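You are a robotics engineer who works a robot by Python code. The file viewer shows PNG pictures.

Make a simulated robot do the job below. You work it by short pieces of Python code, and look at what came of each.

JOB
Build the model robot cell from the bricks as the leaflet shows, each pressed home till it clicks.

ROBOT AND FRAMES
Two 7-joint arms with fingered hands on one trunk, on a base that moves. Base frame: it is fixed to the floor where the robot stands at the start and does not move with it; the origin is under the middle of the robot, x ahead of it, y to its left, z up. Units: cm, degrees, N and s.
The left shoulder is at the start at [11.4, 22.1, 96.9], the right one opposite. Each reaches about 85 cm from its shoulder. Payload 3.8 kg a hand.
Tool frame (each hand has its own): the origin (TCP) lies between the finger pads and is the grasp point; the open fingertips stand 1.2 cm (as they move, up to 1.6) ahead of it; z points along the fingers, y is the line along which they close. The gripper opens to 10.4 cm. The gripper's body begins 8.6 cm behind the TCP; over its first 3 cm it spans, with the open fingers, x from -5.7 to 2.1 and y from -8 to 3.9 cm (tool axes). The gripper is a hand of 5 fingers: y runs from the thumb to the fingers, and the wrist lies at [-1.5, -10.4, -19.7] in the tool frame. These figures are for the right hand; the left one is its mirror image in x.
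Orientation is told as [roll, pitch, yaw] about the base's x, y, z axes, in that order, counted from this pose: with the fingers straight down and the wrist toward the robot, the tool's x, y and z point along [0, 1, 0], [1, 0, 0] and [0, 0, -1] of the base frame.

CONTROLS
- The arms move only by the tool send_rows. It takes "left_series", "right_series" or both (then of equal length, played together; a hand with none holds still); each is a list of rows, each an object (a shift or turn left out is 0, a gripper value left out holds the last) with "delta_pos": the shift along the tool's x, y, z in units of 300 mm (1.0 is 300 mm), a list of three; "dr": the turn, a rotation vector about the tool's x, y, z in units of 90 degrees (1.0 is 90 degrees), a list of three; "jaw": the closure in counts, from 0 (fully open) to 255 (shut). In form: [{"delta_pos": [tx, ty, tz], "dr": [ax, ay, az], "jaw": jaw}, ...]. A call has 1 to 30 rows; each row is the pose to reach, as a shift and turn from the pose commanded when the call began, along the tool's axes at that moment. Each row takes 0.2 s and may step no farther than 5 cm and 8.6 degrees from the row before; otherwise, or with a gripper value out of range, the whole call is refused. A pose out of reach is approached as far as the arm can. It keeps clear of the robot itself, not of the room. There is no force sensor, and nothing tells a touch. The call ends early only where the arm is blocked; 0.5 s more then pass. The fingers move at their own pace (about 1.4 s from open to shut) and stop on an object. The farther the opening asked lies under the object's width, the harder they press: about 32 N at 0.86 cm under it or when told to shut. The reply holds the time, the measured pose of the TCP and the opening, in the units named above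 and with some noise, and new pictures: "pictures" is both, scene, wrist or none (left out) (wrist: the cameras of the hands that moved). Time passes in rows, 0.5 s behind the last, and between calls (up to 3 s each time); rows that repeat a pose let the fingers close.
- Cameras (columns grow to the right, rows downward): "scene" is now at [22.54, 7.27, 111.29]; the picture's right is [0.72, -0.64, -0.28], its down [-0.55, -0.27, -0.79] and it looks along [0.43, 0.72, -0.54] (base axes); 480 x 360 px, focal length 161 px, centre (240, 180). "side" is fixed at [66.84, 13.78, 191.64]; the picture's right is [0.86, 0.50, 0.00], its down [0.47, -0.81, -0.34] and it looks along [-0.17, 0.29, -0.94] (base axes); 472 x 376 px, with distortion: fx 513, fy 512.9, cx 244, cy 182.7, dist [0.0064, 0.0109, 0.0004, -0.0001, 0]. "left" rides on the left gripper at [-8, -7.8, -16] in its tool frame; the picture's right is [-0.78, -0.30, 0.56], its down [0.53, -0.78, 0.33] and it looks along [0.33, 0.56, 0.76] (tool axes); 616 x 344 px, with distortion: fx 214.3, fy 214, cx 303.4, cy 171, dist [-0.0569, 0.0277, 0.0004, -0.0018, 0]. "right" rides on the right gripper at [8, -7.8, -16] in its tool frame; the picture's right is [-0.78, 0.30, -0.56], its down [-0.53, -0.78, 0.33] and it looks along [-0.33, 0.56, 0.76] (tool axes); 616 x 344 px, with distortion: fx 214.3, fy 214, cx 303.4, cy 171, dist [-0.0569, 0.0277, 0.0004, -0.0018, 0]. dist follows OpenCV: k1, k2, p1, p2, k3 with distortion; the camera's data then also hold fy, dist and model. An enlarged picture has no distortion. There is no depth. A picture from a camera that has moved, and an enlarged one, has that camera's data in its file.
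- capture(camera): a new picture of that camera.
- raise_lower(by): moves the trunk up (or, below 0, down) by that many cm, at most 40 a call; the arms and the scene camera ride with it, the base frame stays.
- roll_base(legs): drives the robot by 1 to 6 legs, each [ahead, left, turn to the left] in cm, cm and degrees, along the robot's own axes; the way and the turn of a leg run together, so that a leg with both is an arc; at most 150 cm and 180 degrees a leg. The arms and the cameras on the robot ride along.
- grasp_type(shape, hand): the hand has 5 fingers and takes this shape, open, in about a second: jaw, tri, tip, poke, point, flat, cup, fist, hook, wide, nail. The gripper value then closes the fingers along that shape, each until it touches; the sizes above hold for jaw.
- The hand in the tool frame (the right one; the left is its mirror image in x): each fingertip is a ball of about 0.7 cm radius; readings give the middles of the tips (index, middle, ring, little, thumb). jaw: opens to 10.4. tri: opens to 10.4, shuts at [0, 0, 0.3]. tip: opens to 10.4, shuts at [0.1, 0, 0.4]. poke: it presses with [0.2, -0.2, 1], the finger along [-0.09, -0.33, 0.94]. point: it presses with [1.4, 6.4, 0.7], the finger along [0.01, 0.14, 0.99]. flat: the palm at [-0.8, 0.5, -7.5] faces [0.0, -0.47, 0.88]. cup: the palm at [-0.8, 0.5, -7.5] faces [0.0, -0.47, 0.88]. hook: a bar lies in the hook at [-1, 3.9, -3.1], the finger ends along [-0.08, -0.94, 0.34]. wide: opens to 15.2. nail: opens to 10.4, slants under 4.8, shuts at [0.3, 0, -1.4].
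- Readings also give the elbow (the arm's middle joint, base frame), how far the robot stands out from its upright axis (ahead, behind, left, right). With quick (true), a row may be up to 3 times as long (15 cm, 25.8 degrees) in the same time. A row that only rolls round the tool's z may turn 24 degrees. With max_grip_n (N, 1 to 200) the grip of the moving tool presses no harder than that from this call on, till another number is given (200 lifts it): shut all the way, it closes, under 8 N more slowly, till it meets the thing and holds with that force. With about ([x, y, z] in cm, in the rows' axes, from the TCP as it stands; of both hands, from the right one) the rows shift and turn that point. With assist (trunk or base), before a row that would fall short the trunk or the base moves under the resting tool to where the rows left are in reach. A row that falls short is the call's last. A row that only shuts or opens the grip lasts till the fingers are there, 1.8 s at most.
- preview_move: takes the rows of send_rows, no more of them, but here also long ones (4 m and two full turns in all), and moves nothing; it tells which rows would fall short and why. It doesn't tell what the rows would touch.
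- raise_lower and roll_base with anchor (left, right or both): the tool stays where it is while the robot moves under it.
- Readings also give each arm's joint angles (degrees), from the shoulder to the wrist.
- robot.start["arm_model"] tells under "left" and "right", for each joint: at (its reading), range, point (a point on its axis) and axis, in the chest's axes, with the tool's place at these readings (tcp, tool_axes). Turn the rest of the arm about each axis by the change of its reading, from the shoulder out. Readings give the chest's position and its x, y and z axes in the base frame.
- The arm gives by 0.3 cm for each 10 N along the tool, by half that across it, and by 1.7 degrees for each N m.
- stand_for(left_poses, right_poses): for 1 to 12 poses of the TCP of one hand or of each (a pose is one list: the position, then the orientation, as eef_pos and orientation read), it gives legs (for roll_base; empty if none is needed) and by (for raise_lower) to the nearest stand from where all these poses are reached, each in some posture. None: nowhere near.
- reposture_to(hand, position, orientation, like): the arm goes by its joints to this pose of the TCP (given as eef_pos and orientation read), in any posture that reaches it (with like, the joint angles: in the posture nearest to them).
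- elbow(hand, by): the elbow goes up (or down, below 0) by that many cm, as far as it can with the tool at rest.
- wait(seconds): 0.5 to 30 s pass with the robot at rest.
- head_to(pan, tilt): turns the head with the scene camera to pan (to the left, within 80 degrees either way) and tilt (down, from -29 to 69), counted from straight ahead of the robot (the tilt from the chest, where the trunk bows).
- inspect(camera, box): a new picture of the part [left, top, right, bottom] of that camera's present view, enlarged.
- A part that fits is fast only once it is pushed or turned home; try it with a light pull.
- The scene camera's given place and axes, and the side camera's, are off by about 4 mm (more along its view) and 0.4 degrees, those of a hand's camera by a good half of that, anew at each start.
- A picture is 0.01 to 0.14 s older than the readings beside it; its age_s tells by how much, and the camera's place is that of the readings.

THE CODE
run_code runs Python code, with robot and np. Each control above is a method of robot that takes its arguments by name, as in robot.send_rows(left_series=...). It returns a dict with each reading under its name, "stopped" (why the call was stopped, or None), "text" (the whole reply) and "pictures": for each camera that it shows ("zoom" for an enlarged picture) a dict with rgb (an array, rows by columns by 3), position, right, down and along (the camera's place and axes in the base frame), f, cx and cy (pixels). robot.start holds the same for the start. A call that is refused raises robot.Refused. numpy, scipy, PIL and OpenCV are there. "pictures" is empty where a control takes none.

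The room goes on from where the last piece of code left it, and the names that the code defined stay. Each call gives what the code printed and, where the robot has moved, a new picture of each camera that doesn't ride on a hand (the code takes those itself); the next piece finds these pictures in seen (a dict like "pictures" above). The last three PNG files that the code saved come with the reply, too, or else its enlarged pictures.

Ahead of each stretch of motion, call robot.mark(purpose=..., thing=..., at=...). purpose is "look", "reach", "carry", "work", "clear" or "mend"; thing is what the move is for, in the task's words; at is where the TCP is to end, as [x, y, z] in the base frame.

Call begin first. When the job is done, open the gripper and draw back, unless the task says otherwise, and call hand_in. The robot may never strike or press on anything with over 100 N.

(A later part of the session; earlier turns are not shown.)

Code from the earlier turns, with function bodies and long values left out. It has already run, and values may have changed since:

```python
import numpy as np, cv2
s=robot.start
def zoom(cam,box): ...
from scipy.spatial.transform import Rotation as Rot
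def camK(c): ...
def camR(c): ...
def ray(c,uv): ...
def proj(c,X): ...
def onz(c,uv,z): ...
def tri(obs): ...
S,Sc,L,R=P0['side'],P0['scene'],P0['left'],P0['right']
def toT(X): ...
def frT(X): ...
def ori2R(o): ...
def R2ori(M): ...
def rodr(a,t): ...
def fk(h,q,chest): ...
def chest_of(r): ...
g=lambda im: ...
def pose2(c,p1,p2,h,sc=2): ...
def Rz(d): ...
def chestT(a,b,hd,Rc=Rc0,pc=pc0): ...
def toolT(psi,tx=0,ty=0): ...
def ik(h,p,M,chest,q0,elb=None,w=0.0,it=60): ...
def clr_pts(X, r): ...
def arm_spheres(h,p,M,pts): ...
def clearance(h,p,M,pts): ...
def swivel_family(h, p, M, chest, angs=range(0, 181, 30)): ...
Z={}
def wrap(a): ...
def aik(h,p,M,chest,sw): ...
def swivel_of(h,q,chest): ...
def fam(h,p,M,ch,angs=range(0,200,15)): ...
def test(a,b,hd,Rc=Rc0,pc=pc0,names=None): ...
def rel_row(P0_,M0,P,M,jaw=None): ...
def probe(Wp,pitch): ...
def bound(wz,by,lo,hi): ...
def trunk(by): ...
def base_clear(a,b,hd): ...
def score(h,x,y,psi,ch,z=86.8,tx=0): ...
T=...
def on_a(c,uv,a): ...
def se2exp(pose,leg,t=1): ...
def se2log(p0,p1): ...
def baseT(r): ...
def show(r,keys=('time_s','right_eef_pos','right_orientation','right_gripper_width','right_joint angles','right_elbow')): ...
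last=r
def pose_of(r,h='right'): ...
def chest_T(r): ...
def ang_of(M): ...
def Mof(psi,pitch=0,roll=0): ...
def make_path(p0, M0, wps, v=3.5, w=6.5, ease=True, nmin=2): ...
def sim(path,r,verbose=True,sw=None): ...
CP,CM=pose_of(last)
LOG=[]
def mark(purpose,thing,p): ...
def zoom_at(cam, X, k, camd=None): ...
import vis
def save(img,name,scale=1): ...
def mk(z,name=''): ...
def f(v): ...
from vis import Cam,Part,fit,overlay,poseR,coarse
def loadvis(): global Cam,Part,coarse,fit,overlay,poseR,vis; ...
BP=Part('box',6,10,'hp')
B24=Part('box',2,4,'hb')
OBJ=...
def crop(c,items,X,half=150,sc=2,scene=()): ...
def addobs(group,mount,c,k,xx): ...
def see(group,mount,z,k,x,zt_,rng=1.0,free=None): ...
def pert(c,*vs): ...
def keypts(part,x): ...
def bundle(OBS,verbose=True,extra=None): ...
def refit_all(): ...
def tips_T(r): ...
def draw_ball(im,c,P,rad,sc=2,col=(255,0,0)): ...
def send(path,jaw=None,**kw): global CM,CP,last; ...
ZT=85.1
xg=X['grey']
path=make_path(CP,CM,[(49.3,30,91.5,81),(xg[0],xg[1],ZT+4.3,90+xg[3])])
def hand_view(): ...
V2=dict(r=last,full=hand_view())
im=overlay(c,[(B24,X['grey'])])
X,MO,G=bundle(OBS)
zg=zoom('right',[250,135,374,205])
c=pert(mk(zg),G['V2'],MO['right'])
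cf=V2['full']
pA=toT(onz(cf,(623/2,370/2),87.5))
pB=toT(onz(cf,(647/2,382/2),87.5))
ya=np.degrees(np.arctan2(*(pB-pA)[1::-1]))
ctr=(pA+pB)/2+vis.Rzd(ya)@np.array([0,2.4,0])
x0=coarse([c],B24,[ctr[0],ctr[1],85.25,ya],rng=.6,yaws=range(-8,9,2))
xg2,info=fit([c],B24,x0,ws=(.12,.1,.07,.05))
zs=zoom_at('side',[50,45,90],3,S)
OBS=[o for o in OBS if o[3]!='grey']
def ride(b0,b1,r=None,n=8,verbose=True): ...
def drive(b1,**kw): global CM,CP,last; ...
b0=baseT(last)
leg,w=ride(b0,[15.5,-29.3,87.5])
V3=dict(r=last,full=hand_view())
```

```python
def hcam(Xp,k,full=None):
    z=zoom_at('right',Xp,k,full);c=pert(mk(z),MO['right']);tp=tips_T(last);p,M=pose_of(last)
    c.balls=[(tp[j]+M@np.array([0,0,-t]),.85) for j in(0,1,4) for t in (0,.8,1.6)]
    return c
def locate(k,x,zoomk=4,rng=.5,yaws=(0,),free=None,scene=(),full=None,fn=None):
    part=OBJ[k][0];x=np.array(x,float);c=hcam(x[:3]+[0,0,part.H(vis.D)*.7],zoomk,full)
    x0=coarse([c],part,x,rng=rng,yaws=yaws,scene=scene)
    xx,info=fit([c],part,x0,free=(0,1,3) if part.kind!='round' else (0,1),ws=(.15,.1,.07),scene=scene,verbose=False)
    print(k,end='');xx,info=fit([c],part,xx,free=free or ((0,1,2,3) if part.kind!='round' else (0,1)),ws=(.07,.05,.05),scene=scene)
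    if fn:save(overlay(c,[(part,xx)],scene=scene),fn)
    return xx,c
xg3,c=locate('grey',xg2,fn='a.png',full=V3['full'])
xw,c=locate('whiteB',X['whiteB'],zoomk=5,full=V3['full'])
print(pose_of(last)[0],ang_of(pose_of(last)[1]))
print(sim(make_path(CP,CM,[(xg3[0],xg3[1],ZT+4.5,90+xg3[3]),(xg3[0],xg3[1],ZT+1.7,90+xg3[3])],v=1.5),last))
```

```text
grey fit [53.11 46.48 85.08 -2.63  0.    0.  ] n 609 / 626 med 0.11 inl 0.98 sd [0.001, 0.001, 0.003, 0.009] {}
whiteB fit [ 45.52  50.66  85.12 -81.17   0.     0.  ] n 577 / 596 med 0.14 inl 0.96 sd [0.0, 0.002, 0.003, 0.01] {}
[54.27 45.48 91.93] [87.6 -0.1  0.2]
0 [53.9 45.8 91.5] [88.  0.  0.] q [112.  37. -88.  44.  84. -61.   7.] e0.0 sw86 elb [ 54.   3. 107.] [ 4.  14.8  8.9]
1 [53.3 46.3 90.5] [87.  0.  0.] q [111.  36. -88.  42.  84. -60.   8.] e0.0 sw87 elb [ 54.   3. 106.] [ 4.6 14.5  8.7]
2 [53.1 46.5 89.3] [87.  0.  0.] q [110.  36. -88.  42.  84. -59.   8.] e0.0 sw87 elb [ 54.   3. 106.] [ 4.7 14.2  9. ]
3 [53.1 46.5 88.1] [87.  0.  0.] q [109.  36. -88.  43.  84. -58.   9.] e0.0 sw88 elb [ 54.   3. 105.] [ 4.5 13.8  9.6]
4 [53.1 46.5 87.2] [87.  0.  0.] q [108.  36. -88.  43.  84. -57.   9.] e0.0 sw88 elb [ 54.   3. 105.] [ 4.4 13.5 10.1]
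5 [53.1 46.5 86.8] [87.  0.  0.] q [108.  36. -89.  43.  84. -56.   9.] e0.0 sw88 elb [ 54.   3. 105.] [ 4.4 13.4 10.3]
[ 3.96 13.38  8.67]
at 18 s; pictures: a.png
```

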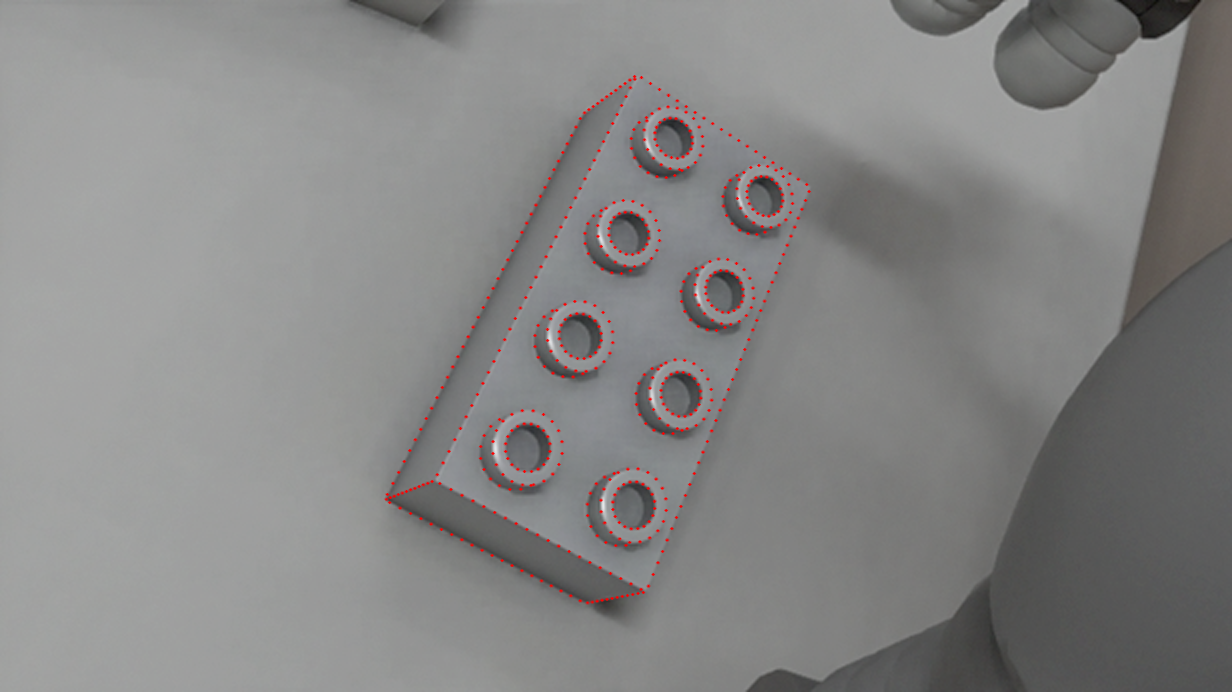

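```python
mark('reach','dark grey 2x4 brick',[xg3[0],xg3[1],86.65])
r=send(make_path(CP,CM,[(xg3[0],xg3[1],ZT+4.8,90+xg3[3]),(xg3[0],xg3[1],86.68,90+xg3[3])],v=1.3))
full=hand_view();xg4,c=locate('grey',xg3,zoomk=3,full=full)
im=overlay(c,[(B24,xg4)])
for j in (0,1,4):draw_ball(im,c,tips_T(last)[j],.7,2,(0,255,0))
save(im,'a.png')
def intool(x,r=None):
    p,M=pose_of(r or last);Rb=M.T@poseR(x);return M.T@(x[:3]-p),Rb
print(intool(xg4)[0])
zs=zoom_at('scene',xg4[:3]+[0,0,1],6);save(g(zs['rgb']),'b.png',2)
```

```text
t 19.8 stop None {} cmd [53.11 46.48 86.68] [87.37  0.    0.  ] 
  meas-cmd [-0.21  0.11  0.02] [0.11 0.2  0.23] w 8.19 tips [[0.95, 4.96, 0.42], [-0.84, 4.86, 0.41], [-0.04, -4.89, 0.28]] 
  q [107.1, 36.7, -87.1, 43.8, 82.9, -56.6, 8.7] elb [ 54.   3. 105.] sw 87
grey fit [53.16 46.35 85.2  -2.6   0.    0.  ] n 583 / 618 med 0.16 inl 0.98 sd [0.002, 0.002, 0.004, 0.016] {}
[-0.28 -0.23  1.5 ]
at 20 s; pictures: scene, side, a.png, b.png
```

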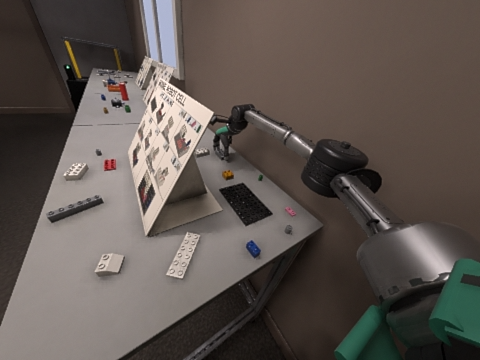

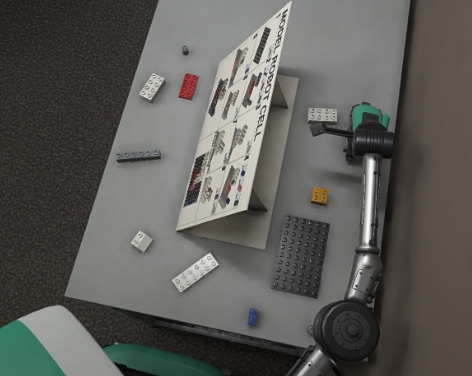

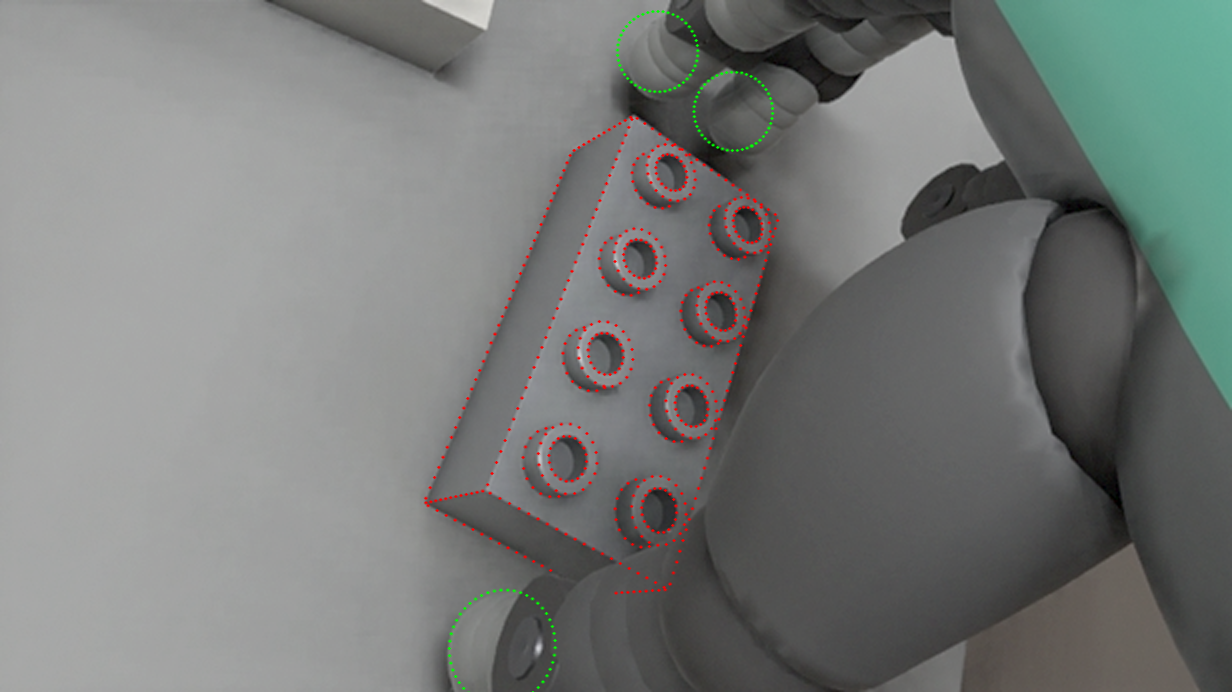

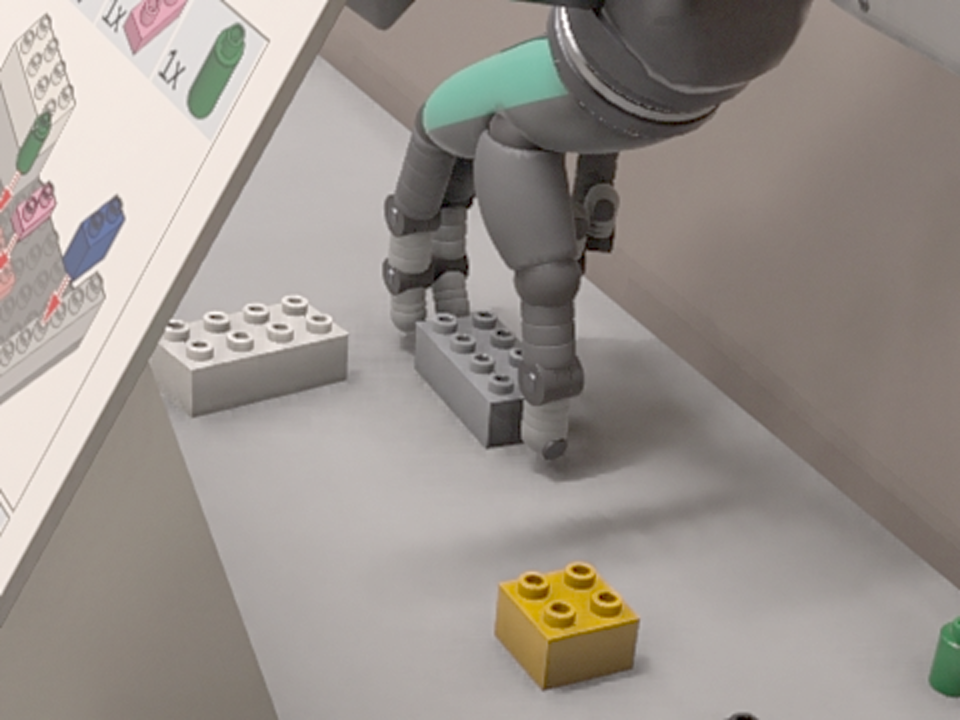

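```python
r=send([(CP,CM)],jaw=255)
full=hand_view();xg5,c=locate('grey',xg4,zoomk=3,full=full,free=range(6))
im=overlay(c,[(B24,xg5)])
for j in (0,1,4):draw_ball(im,c,tips_T(last)[j],.7,2,(0,255,0))
save(im,'a.png');print(intool(xg5)[0])
zs=zoom_at('scene',xg4[:3]+[0,0,1],6);save(g(zs['rgb']),'b.png',2)
```

```text
t 21.5 stop None {} cmd [53.11 46.48 86.68] [87.37  0.    0.  ] 
  meas-cmd [-0.23  0.11  0.05] [0.11 0.2  0.23] w 5.08 tips [[0.93, 3.57, 0.36], [-0.83, 3.6, 0.41], [0.01, -3.62, 0.35]] 
  q [107.1, 36.7, -87.1, 43.8, 82.9, -56.6, 8.7] elb [ 54.   3. 105.] sw 87
grey fit [53.21 46.48 85.21 -2.31  0.17 -0.56] n 508 / 540 med 0.11 inl 0.98 sd [0.002, 0.003, 0.004, 0.017, 0.032, 0.024] {}
[-0.34 -0.11  1.52]
at 21 s; pictures: scene, side, a.png, b.png
```

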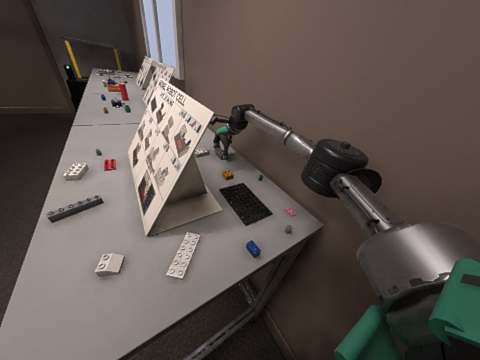

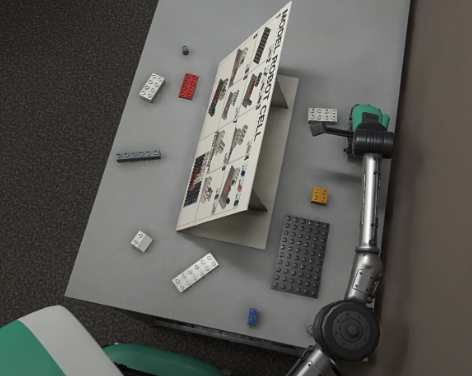

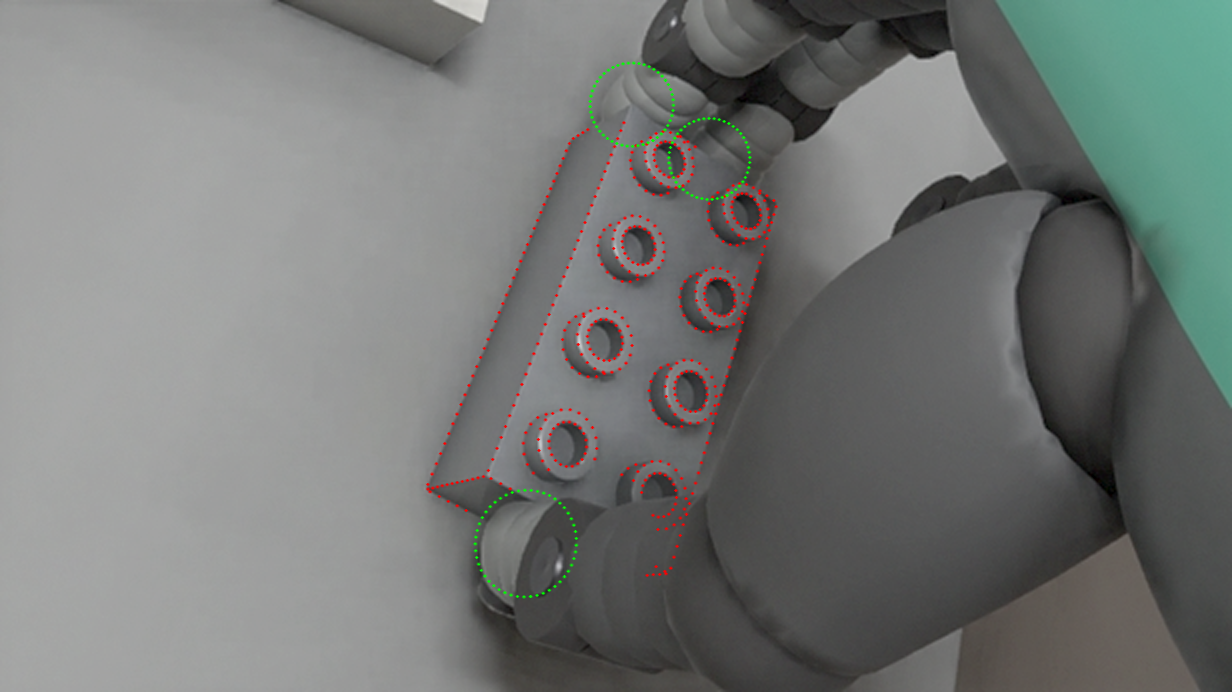

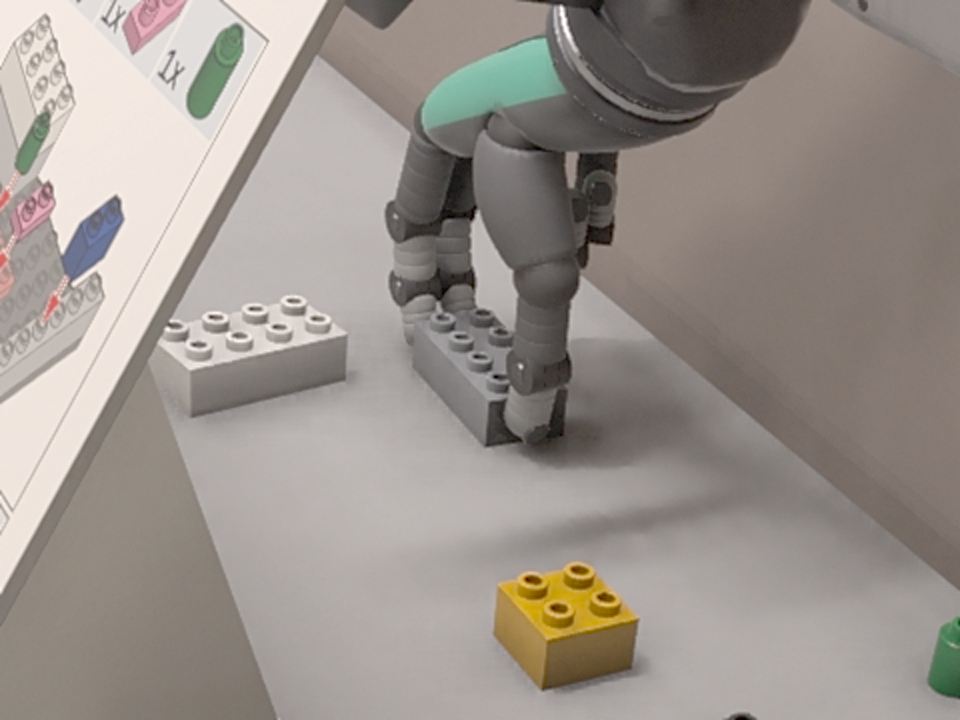

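```python
for z in (25,33):
    print(z,[onz(L,(u/2,v/2),z)[:2].round(0).tolist() for u,v in [(1232,403),(1130,437),(1050,480),(1020,510),(1030,560),(1090,640),(1150,688)]])
print([onz(L,(u/2,v/2),12)[:2].round(0).tolist() for u,v in [(990,540),(1010,575),(1060,615)]])
b=baseT(last);ch=chest_T(last);RcB=Rz(-b[2])@ch[0];pcB=Rz(-b[2])@(ch[1]-[b[0],b[1],0]);print(pcB,RcB)
T.update(red=(13.7,52.3,88.5),whiteF=(5.8,49.7,74.2),far=(49.5,22.8,89),redP=(44.6,18,89),near=(46.2,10.8,89))
def dist(k,ch):
    x,y,psi=T[k];return np.linalg.norm(np.array([x,y,86.6])+toolT(psi)@Z['right']['wt']-ch[0]@Z['right']['S']-ch[1])
RES=[]
for hd in range(60,125,5):
    for a in range(-36,6,2):
        bs=[b for b in np.arange(20,-50,-0.5) if base_clear(a,b,hd)>=2.2];b=bs[0];ch=chestT(a,b,hd,RcB,pcB)
        sh=ch[0]@Z['right']['S']+ch[1]
        RES.append((max(dist('red',ch),dist('far',ch)),a,b,hd,dist('red',ch),dist('whiteF',ch),dist('far',ch),dist('greyRF',ch),sh.round(0),np.linalg.norm(sh[:2]-[24,-2])))
RES.sort(key=lambda x:x[0])
for r_ in RES[:25]:print([np.round(v,1).tolist() for v in r_])
```

```text
25 [[23.0, -6.0], [22.0, 4.0], [21.0, 16.0], [18.0, 22.0], [12.0, 26.0], [2.0, 26.0], [-3.0, 25.0]]
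33 [[23.0, -3.0], [22.0, 7.0], [21.0, 18.0], [18.0, 23.0], [13.0, 27.0], [4.0, 27.0], [-1.0, 26.0]]
[[15.0, 27.0], [9.0, 28.0], [3.0, 26.0]]
[  5.05   0.12 104.99] [[ 0.96  0.    0.27]
 [-0.    1.   -0.  ]
 [-0.27 -0.    0.96]]
[58.6, -6, -35.0, 120, 58.6, 55.8, 51.1, 66.9, [9.0, -16.0, 104.0], 21.0]
[58.6, -10, -34.5, 120, 58.6, 55.2, 54.2, 66.6, [5.0, -16.0, 104.0], 23.8]
[58.7, 0, -35.5, 120, 58.7, 57.1, 46.5, 67.5, [15.0, -17.0, 104.0], 17.6]
[58.8, 2, -35.5, 120, 58.8, 57.5, 45.0, 67.7, [17.0, -17.0, 104.0], 16.6]
[58.8, -2, -35.5, 120, 58.8, 56.8, 48.1, 67.4, [13.0, -17.0, 104.0], 18.7]
[58.8, -8, -35.0, 120, 58.8, 55.7, 52.7, 67.0, [7.0, -16.0, 104.0], 22.5]
[58.9, 4, -35.5, 120, 58.9, 57.9, 43.5, 67.9, [19.0, -17.0, 104.0], 15.8]
[58.9, -4, -35.5, 120, 58.9, 56.5, 49.7, 67.4, [11.0, -17.0, 104.0], 20.0]
[59.0, -16, -33.5, 120, 59.0, 54.5, 58.9, 66.4, [-1.0, -15.0, 104.0], 28.4]
[59.0, -12, -34.5, 120, 59.0, 55.2, 55.9, 66.8, [3.0, -16.0, 104.0], 25.5]
[59.1, -2, -34.5, 115, 59.1, 57.4, 47.1, 67.8, [14.0, -17.0, 104.0], 18.1]
[59.1, 0, -34.5, 115, 59.1, 57.7, 45.6, 68.0, [16.0, -17.0, 104.0], 17.1]
[59.1, -4, -34.5, 115, 59.1, 57.0, 48.7, 67.7, [12.0, -17.0, 104.0], 19.2]
[59.2, 2, -34.5, 115, 59.2, 58.2, 44.1, 68.2, [18.0, -17.0, 104.0], 16.3]
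[59.2, -10, -34.0, 115, 59.2, 56.0, 53.3, 67.3, [6.0, -17.0, 104.0], 23.1]
[59.3, -6, -34.5, 115, 59.3, 56.8, 50.3, 67.7, [10.0, -17.0, 104.0], 20.5]
[59.3, 4, -34.5, 115, 59.3, 58.7, 42.6, 68.4, [20.0, -17.0, 104.0], 15.7]
[59.4, -16, -33.0, 115, 59.4, 55.2, 57.9, 67.0, [0.0, -16.0, 104.0], 27.5]
[59.5, -14, -33.5, 115, 59.5, 55.6, 56.4, 67.2, [2.0, -16.0, 104.0], 26.0]
[59.5, -8, -34.5, 115, 59.5, 56.6, 51.9, 67.7, [8.0, -17.0, 104.0], 21.9]
[59.5, -14, -34.5, 120, 59.5, 55.3, 57.6, 67.1, [1.0, -16.0, 104.0], 27.2]
[59.5, -18, -32.5, 115, 59.5, 54.9, 59.4, 66.8, [-2.0, -15.0, 104.0], 29.0]
[59.6, -18, -31.5, 110, 59.6, 55.2, 58.4, 67.0, [-0.0, -16.0, 104.0], 27.9]
[59.6, -12, -34.0, 115, 59.6, 56.0, 55.0, 67.5, [4.0, -17.0, 104.0], 24.7]
[59.6, -16, -32.0, 110, 59.6, 55.6, 56.9, 67.3, [2.0, -16.0, 104.0], 26.5]
at 21 s; pictures: none, as the robot has not moved
```

```python
mark('carry','dark grey 2x4 brick',[49.5,22.8,87.3])
send(make_path(CP,CM,[(CP[0],CP[1],92.7,ang_of(CM)[0])],v=2))
leg,w=ride(baseT(last),[-3,-28.5,73],n=5)
if w[[0,2,3]].min()>2.2:
    drive([-3,-28.5,73])
    full=hand_view()
    Tg=intool(xg5,LOG[-2][2])
    def held(Tg,r=None):
        p,M=pose_of(r or last);Mb=M@Tg[1];yaw=np.degrees(np.arctan2(Mb[1,0],Mb[0,0]));rv=Rot.from_matrix(Mb@vis.Rzd(-yaw)).as_rotvec(degrees=True)
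        return np.r_[p+M@Tg[0],yaw+rv[2],rv[:2]]
    xh,c=locate('grey',held(Tg),zoomk=3,rng=.3,full=full,free=range(6),fn='a.png');print(intool(xh)[0],held(Tg))
```

```text
t 22.9 stop None {} cmd [53.11 46.48 92.7 ] [87.37  0.    0.  ] 
  meas-cmd [-0.17 -0.2   0.24] [0.11 0.2  0.23] w 4.9 tips [[0.93, 3.57, 0.36], [-0.83, 3.6, 0.41], [0.1, -3.61, 0.27]] 
  q [112.2, 34.8, -84.6, 40.5, 82.7, -63.1, 6.4] elb [ 53.   3. 107.] sw 84
[ 15.5 -29.4  87.8] [52.9 46.3 92.9] 88.0 [ 5.2 14.9  7.6  3.5]
[ 11.8 -29.6  84.8] [53.1 44.  92.9] 85.0 [ 4.9 15.4  7.4  3.4]
[  8.1 -29.6  81.9] [53.1 41.8 92.9] 82.0 [ 4.8 15.7  7.1  3.1]
[  4.4 -29.4  78.9] [53.  39.5 92.9] 79.0 [ 4.7 16.2  6.7  3.3]
[  0.7 -29.1  76. ] [52.8 37.3 92.9] 76.0 [ 4.9 16.6  6.2  3.1]
[ -3.  -28.5  73. ] [52.5 35.1 92.9] 73.0 [ 5.1 17.   5.6  3.7]
base [ -3.54 -28.17  72.7 ] None None tcp [52.22 35.03 92.74] [72.6  0.   0. ] t 25.2
grey fit [ 52.55  35.06  91.23 -17.54  -0.19  -0.75] n 490 / 542 med 0.13 inl 0.99 sd [0.004, 0.003, 0.005, 0.022, 0.042, 0.037] {}
[-0.3   0.12  1.51] [ 52.52  34.83  91.22 -17.31  -0.01  -0.68]
at 25 s; pictures: scene, side, a.png
```

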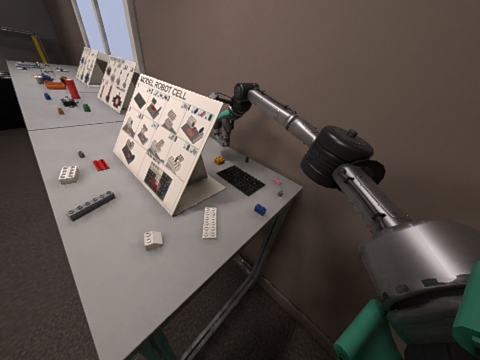

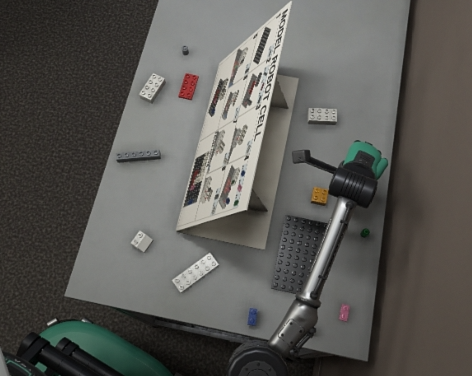

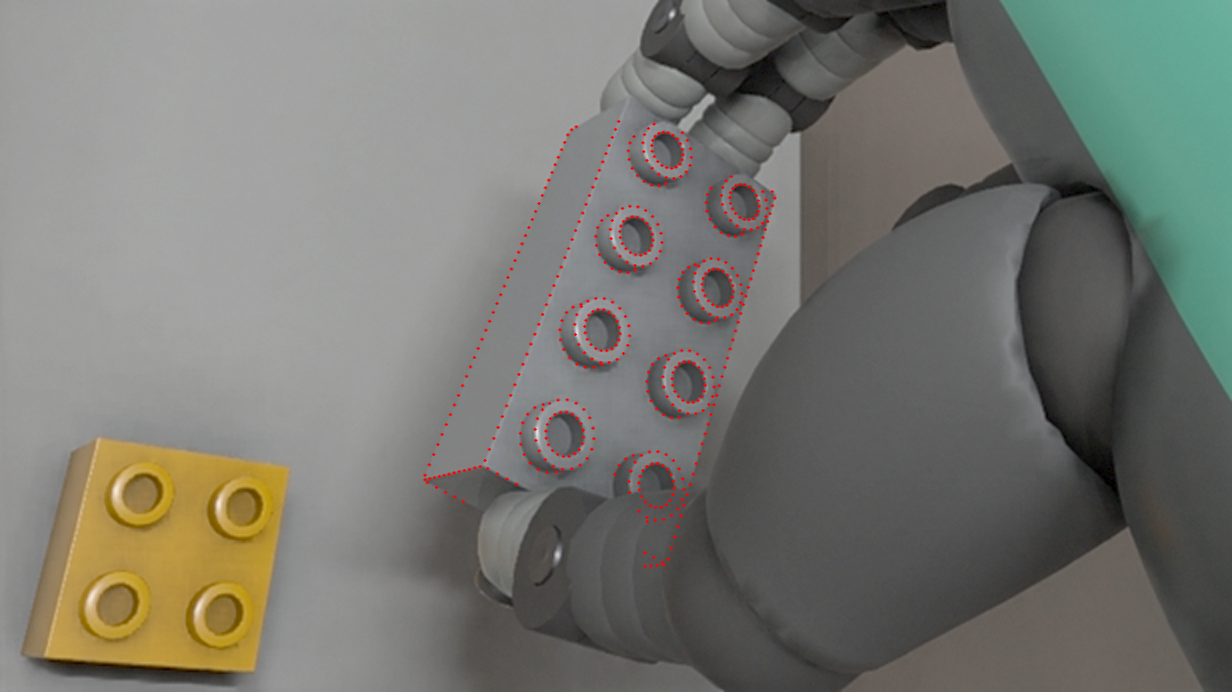

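```python
HP,HB=0.63,1.92
TGT={'grey':(3.2,4.8,HP,0),'1x6':(0,-7.2,HP,-90),'red':(-1.6,0,HP,0),'whiteF':(3.2,4.8,HP+HB,0),'blue':(0,-7.2,HP+HB,90),'pink':(-1.6,-2.4,2*HP,90),'green':(-.8,.8,2*HP,0),'greyRB':(-.8,.8,2*HP+HB,0),
'w26':(3.2,3.2,HP+2*HB,0),'whiteB':(1.6,0,2*HP+2*HB,-90),'greyRF':(-.8,.8,2*HP+3*HB,0),'slope':(3.2,0,2*HP+3*HB,0)}
def tgt(k,xb,up=0):
    t=TGT[k];return np.r_[xb[:3]+poseR(xb)@np.array([t[0],t[1],t[2]+up]),xb[3]+t[3],xb[4:6]]
def tool_for(xt,Tg,level=True):
    M=poseR(xt)@Tg[1].T
    if level:M=Mof(ang_of(M)[0])
    return xt[:3]-M@Tg[0],M
XB=X['bp'].copy();XB[2]=85.2
Tg=intool(xh);p,M=tool_for(tgt('grey',XB,1.15),Tg);psi=ang_of(M)[0];print(p,psi)
path=make_path(CP,CM,[(p[0]+.3,p[1]+1.5,91.8,psi-2),(p[0],p[1],p[2]+1.2,psi),(p[0],p[1],p[2],psi)],v=2.2)
print(sim(path,last,False));r=send(path)
BUILT=[]
def rel(xh,xb,k):
    xt=tgt(k,xb);Rb=poseR(xb);d=Rb.T@(xh[:3]-xt[:3]);rv=Rot.from_matrix(poseR(xh)@poseR(xt).T).as_rotvec(degrees=True)
    return d,rv
def look_place(k,xh0,xb0,zk=3,fn='a.png',freeh=range(6),rngh=.35):
    full=hand_view();part=OBJ[k][0]
    ch=hcam(xh0[:3]+[0,0,.7*part.H(vis.D)],zk,full)
    x0=coarse([ch],part,xh0,rng=rngh,step=.05)
    xx,info=fit([ch],part,x0,free=(0,1,3) if part.kind!='round' else (0,1),ws=(.12,.08),verbose=False)
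    print(k,end='');xh,info=fit([ch],part,xx,free=freeh,ws=(.07,.05,.05))
    cb=[ch]+[hcam(xb0[:3]+[-1.5,dy,1],3.5,full) for dy in(-4.5,4)]
    sc=[(part,xh)]+[(OBJ[j][0],tgt(j,xb0)) for j in BUILT]
    x0=coarse(cb,BP,xb0,rng=.5,step=.06,scene=sc)
    xx,info=fit(cb,BP,x0,free=(0,1,2,3),ws=(.1,.07),scene=sc,verbose=False)
    print('bp',end='');xb,info=fit(cb,BP,xx,free=range(6),ws=(.06,.05),scene=sc)
    d,rv=rel(xh,xb,k);print('  offset from seat',d.round(3).tolist(),'rot',rv.round(2),'in tool',intool(xh)[0])
    if fn:save(overlay(ch,[(part,xh),(BP,xb)],scene=sc[1:]),fn)
    return xh,xb,ch
xh,XB,ch=look_place('grey',held(Tg),XB)
save(overlay(ch,[]),'b.png')
zs=zoom_at('scene',xh[:3],6);save(g(zs['rgb']),'c.png',2)
```

```text
[49.2  22.69 88.49] 89.35054910451812
[ 5.71 16.47  4.59]
t 27.3 stop None {} cmd [49.2  22.69 88.49] [89.35  0.    0.  ] 
  meas-cmd [ 0.05 -0.05  0.09] [-0.2  -0.1   0.35] w 4.87 tips [[0.93, 3.57, 0.36], [-0.83, 3.6, 0.41], [0.1, -3.61, 0.27]] 
  q [106.9, 66.3, -83.8, 85.5, 88.1, -60.2, 2.7] elb [ 49. -20. 104.] sw 85
grey fit [49.46 22.71 87.02 -0.59 -0.22 -0.64] n 508 / 543 med 0.12 inl 0.99 sd [0.002, 0.003, 0.004, 0.019, 0.035, 0.027] {}
bp fit [46.2  18.01 85.21 -0.86 -0.1   0.12] n 3838 / 3939 med 0.25 inl 0.82 sd [0.001, 0.0, 0.001, 0.004, 0.014, 0.019] {}
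  offset from seat [-0.015, -0.056, 1.186] rot [-0.13 -0.76  0.28] in tool [-0.2   0.07  1.56]
at 27 s; pictures: scene, side, a.png, b.png, c.png
```

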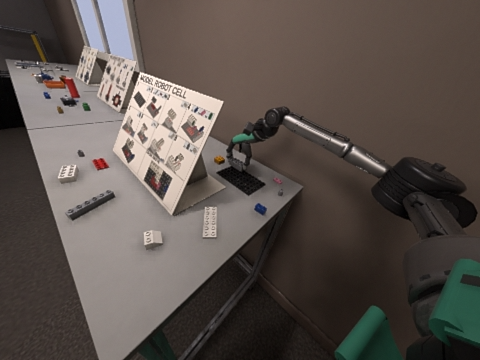

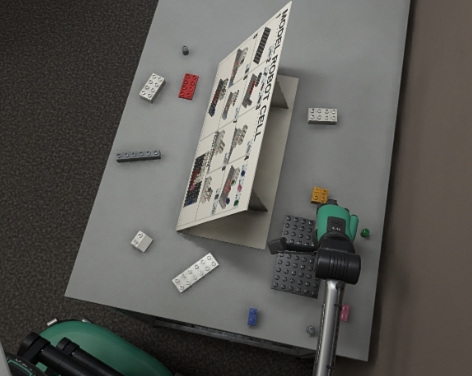

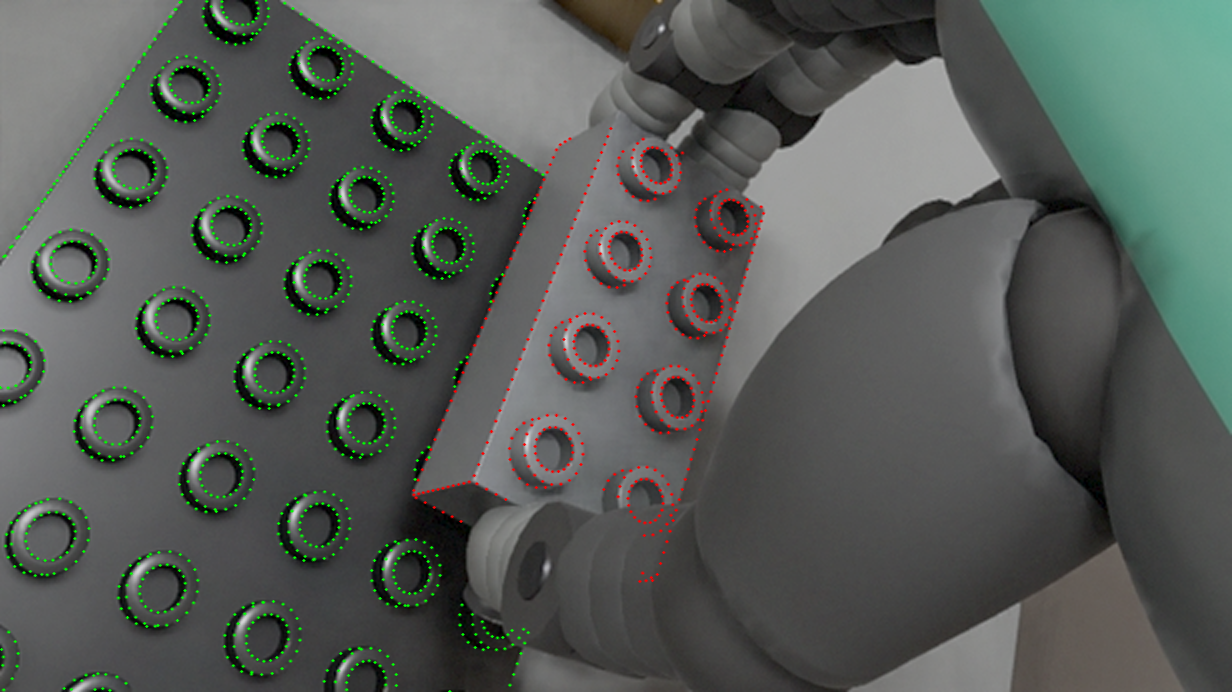

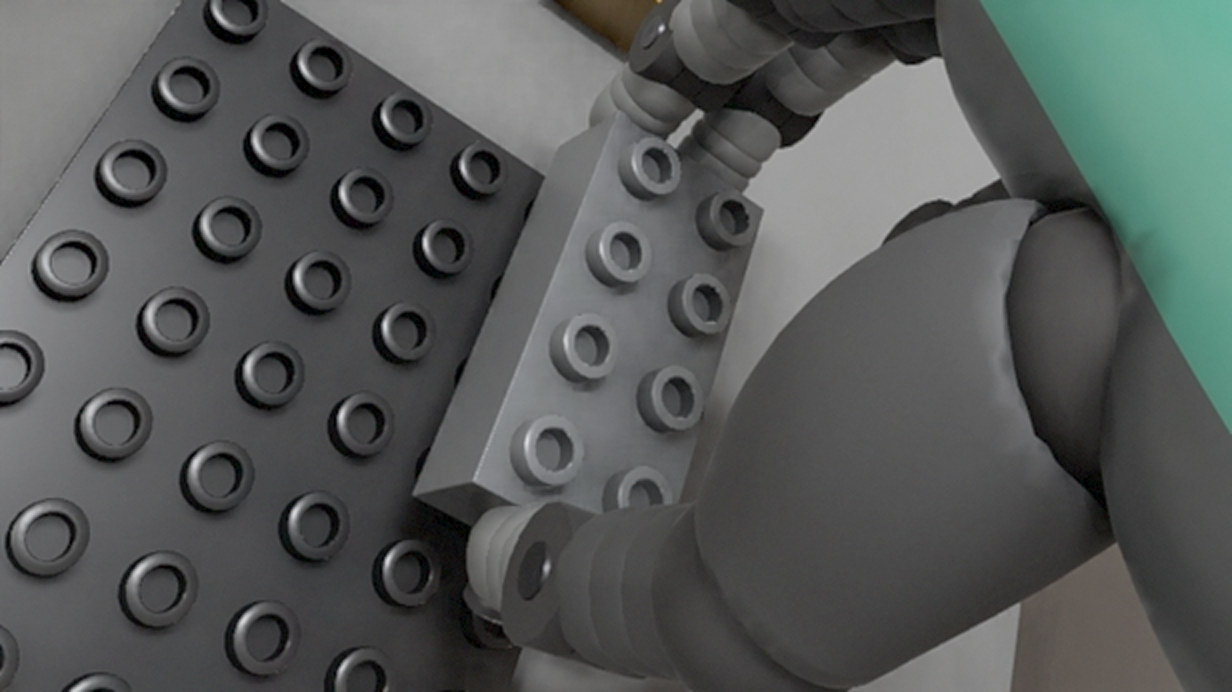

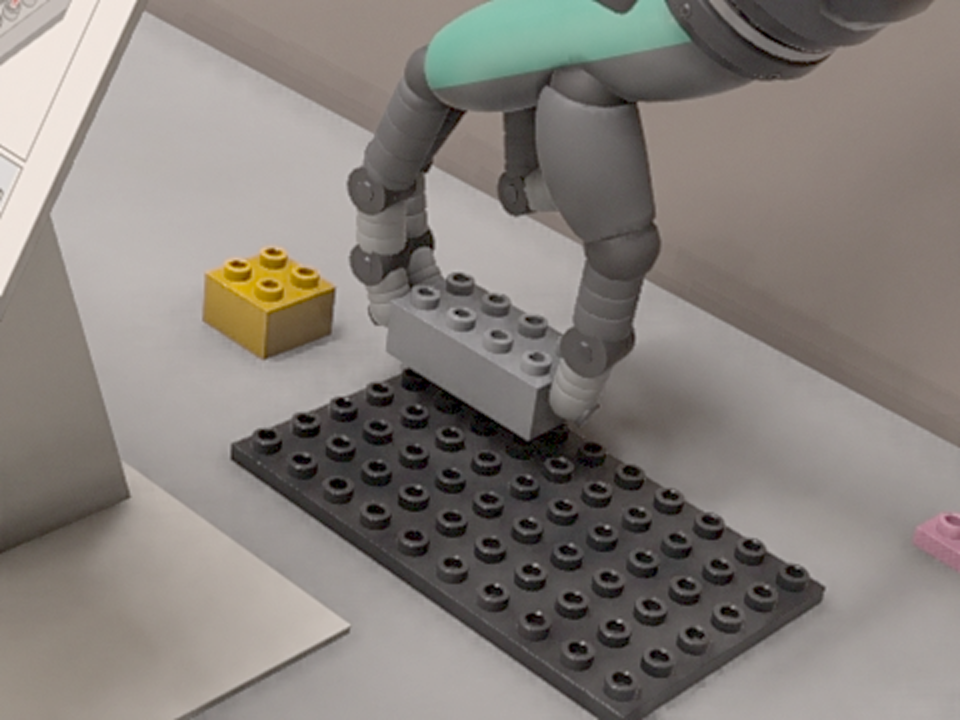

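```python
def shift(d,dyaw=0,n=3,jaw=None,about=None,rv=None,first=None):
    # straight move of the commanded pose; sideways part and turn are done in the first rows
    d=np.array(d,float);path=[];rv=np.array([0,0,dyaw],float) if rv is None else np.array(rv,float);first=first or n
    for i in range(1,n+1):
        t=i/n;ts=min(1,i/first);Q=Rot.from_rotvec(rv*ts,degrees=True).as_matrix();c=CP if about is None else about
        path.append((c+Q@(CP-c)+d*[ts,ts,t],Q@CM))
    return send(path,jaw=jaw)
mark('work','dark grey 2x4 brick',[CP[0],CP[1],CP[2]-1.6])
d,rv=rel(xh,XB,'grey');Tg=intool(xh)
r=shift([-d[0],-d[1],-(d[2]-.15)],-rv[2],n=4,first=1)
xh,XB,ch=look_place('grey',held(Tg),XB)
zs=zoom_at('scene',xh[:3],6);save(g(zs['rgb']),'c.png',2)
```

```text
t 28.3 stop None {} cmd [49.22 22.75 87.46] [89.07  0.    0.  ] 
  meas-cmd [0.02 0.09 0.24] [ 0.1  -0.1  -0.07] w 4.87 tips [[0.93, 3.57, 0.36], [-0.83, 3.6, 0.41], [0.1, -3.61, 0.27]] 
  q [105.9, 66.3, -84.0, 85.6, 87.5, -59.0, 3.4] elb [ 49. -20. 104.] sw 86
grey fit [49.46 23.04 86.22 -0.79  0.08 -0.93] n 500 / 533 med 0.11 inl 0.98 sd [0.002, 0.003, 0.004, 0.018, 0.034, 0.024] {}
bp fit [46.17 18.27 85.24 -0.85  0.03  0.11] n 3629 / 3742 med 0.26 inl 0.82 sd [0.001, 0.0, 0.001, 0.005, 0.015, 0.021] {}
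  offset from seat [0.016, 0.015, 0.353] rot [ 0.05 -1.04  0.06] in tool [-0.22  0.2   1.48]
at 28 s; pictures: scene, side, a.png, c.png
```

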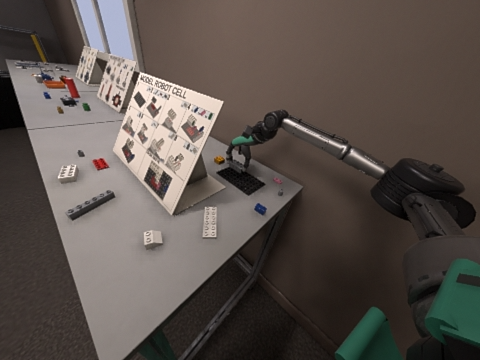

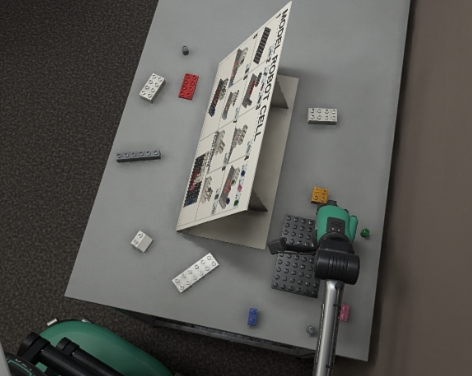

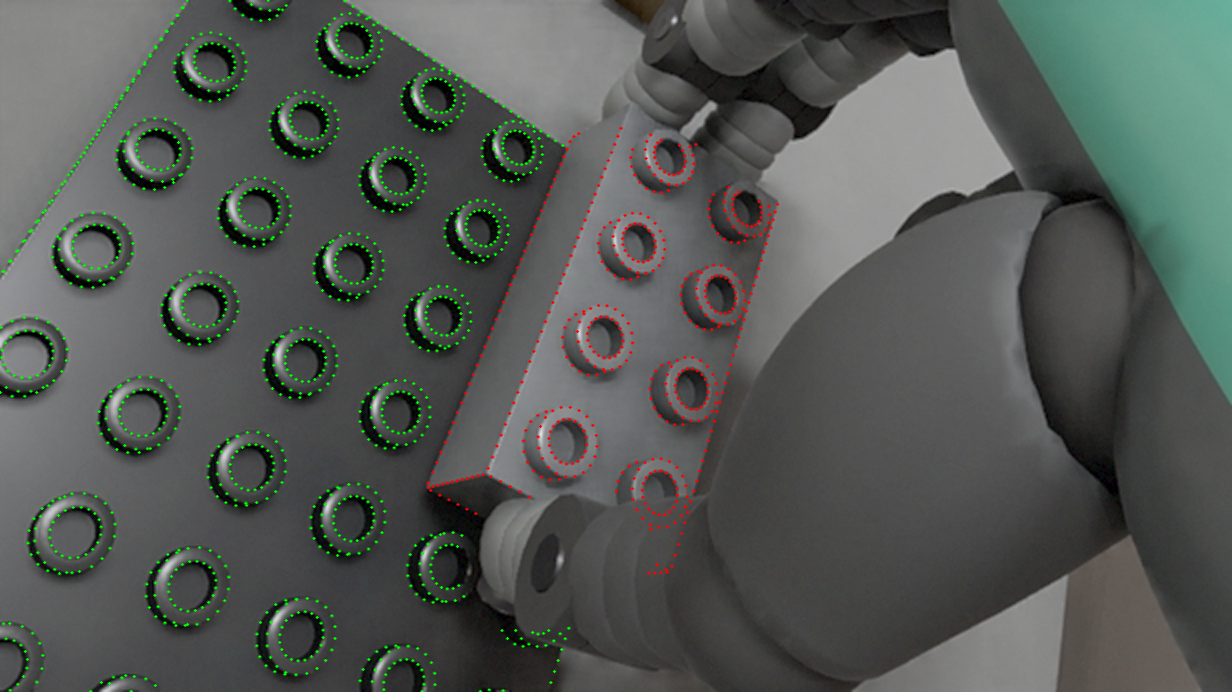

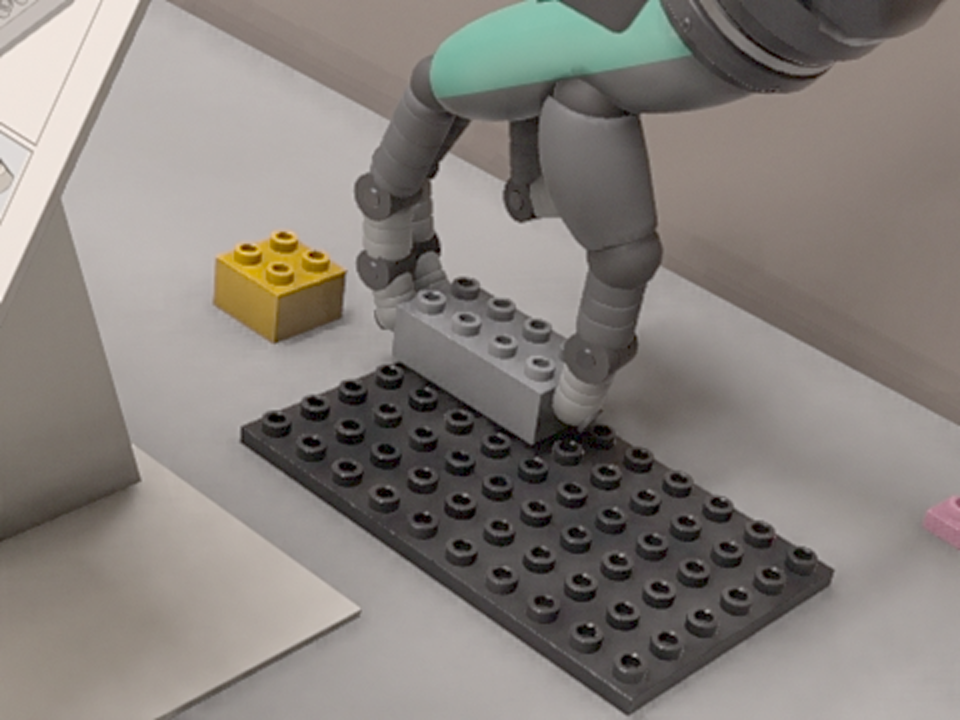

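```python
Tg=intool(xh)
r=shift([0,0,-0.9],n=4)
xh,XB,ch=look_place('grey',held(Tg),XB)
zs=zoom_at('scene',xh[:3],6);save(g(zs['rgb']),'c.png',2)
```

```text
t 29.5 stop None {} cmd [49.22 22.75 86.56] [89.07  0.    0.  ] 
  meas-cmd [0.1  0.07 1.01] [ 0.6  -0.11  0.02] w 4.89 tips [[0.93, 3.57, 0.36], [-0.83, 3.6, 0.41], [0.02, -3.64, 0.3]] 
  q [105.2, 66.6, -83.8, 85.8, 87.3, -58.0, 3.3] elb [ 49. -20. 104.] sw 86
grey fit [49.44 22.87 86.09 -0.8   0.32 -1.61] n 511 / 542 med 0.12 inl 0.99 sd [0.002, 0.003, 0.004, 0.019, 0.036, 0.027] {}
bp fit [46.15 18.1  85.18 -0.88 -0.14  0.14] n 3614 / 3704 med 0.27 inl 0.82 sd [0.001, 0.0, 0.001, 0.005, 0.015, 0.021] {}
  offset from seat [0.019, 0.015, 0.297] rot [ 0.46 -1.75  0.07] in tool [-0.13  0.04  1.48]
at 30 s; pictures: scene, side, a.png, c.png
```

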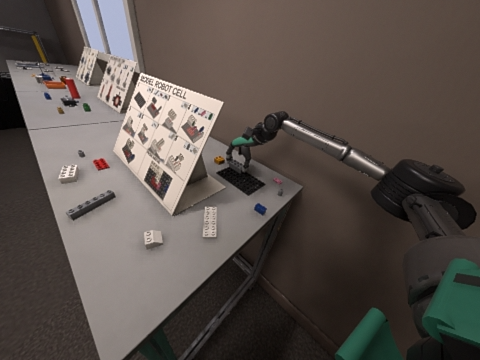

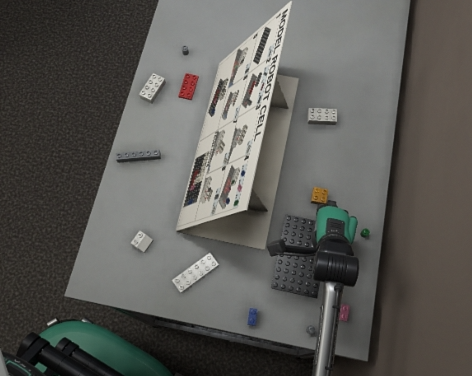

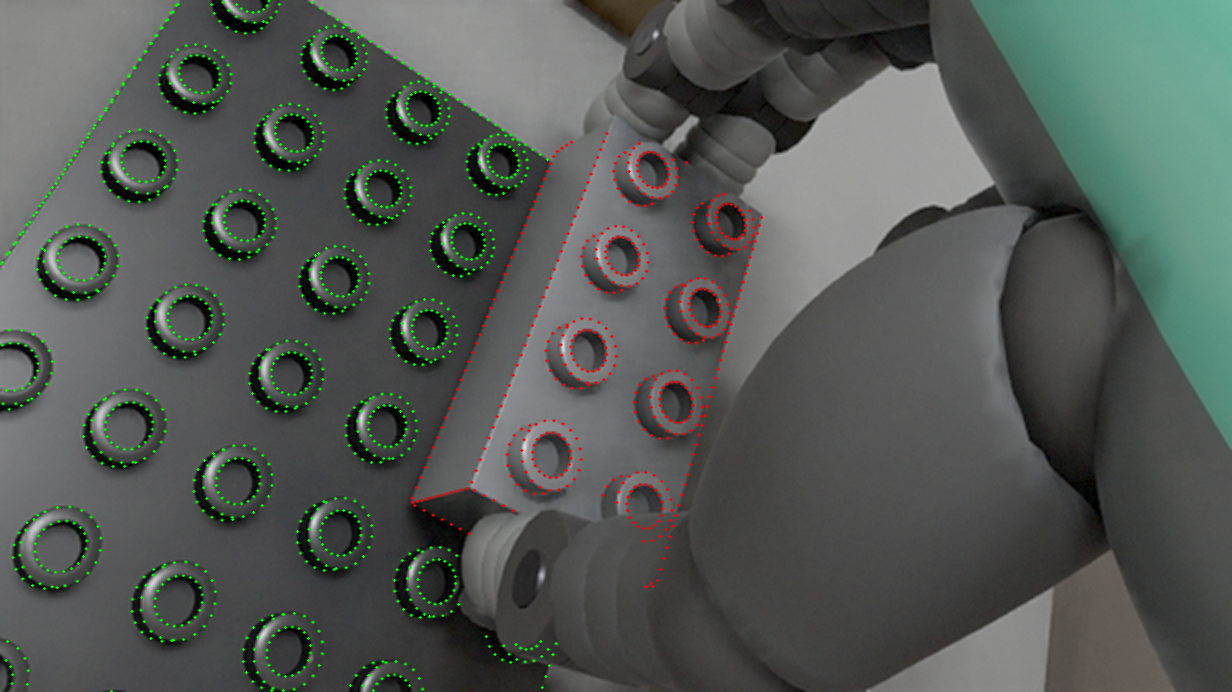

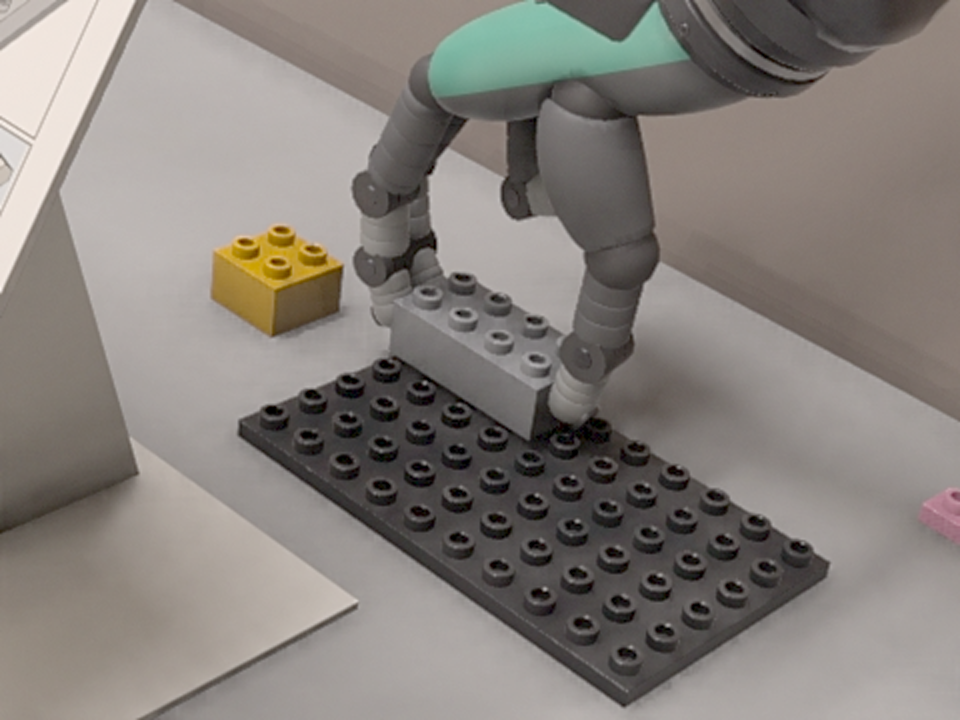

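```python
Tg=intool(xh)
r=shift([0,0,-0.6],n=3)
xh,XB,ch=look_place('grey',held(Tg),XB)
zs=zoom_at('scene',xh[:3],6);save(g(zs['rgb']),'c.png',2)
```

```text
t 30.3 stop None {} cmd [49.22 22.75 85.96] [89.07  0.    0.  ] 
  meas-cmd [-0.05  0.12  1.46] [ 0.9  -0.21  0.02] w 4.93 tips [[0.93, 3.5, 0.38], [-0.79, 3.47, 0.3], [0.02, -3.66, 0.22]] 
  q [104.9, 66.6, -83.8, 86.0, 86.9, -57.4, 3.5] elb [ 49. -20. 104.] sw 86
grey fit [49.45 23.05 86.06 -0.94  0.83 -5.5 ] n 488 / 521 med 0.12 inl 0.99 sd [0.003, 0.004, 0.004, 0.021, 0.043, 0.033] {}
bp fit [46.14 18.29 85.24 -0.98  0.04  0.15] n 3557 / 3659 med 0.26 inl 0.82 sd [0.001, 0.0, 0.001, 0.005, 0.015, 0.021] {}
  offset from seat [0.026, 0.015, 0.191] rot [ 0.79 -5.65  0.04] in tool [-0.27  0.16  1.37]
at 30 s; pictures: scene, side, a.png, c.png
```

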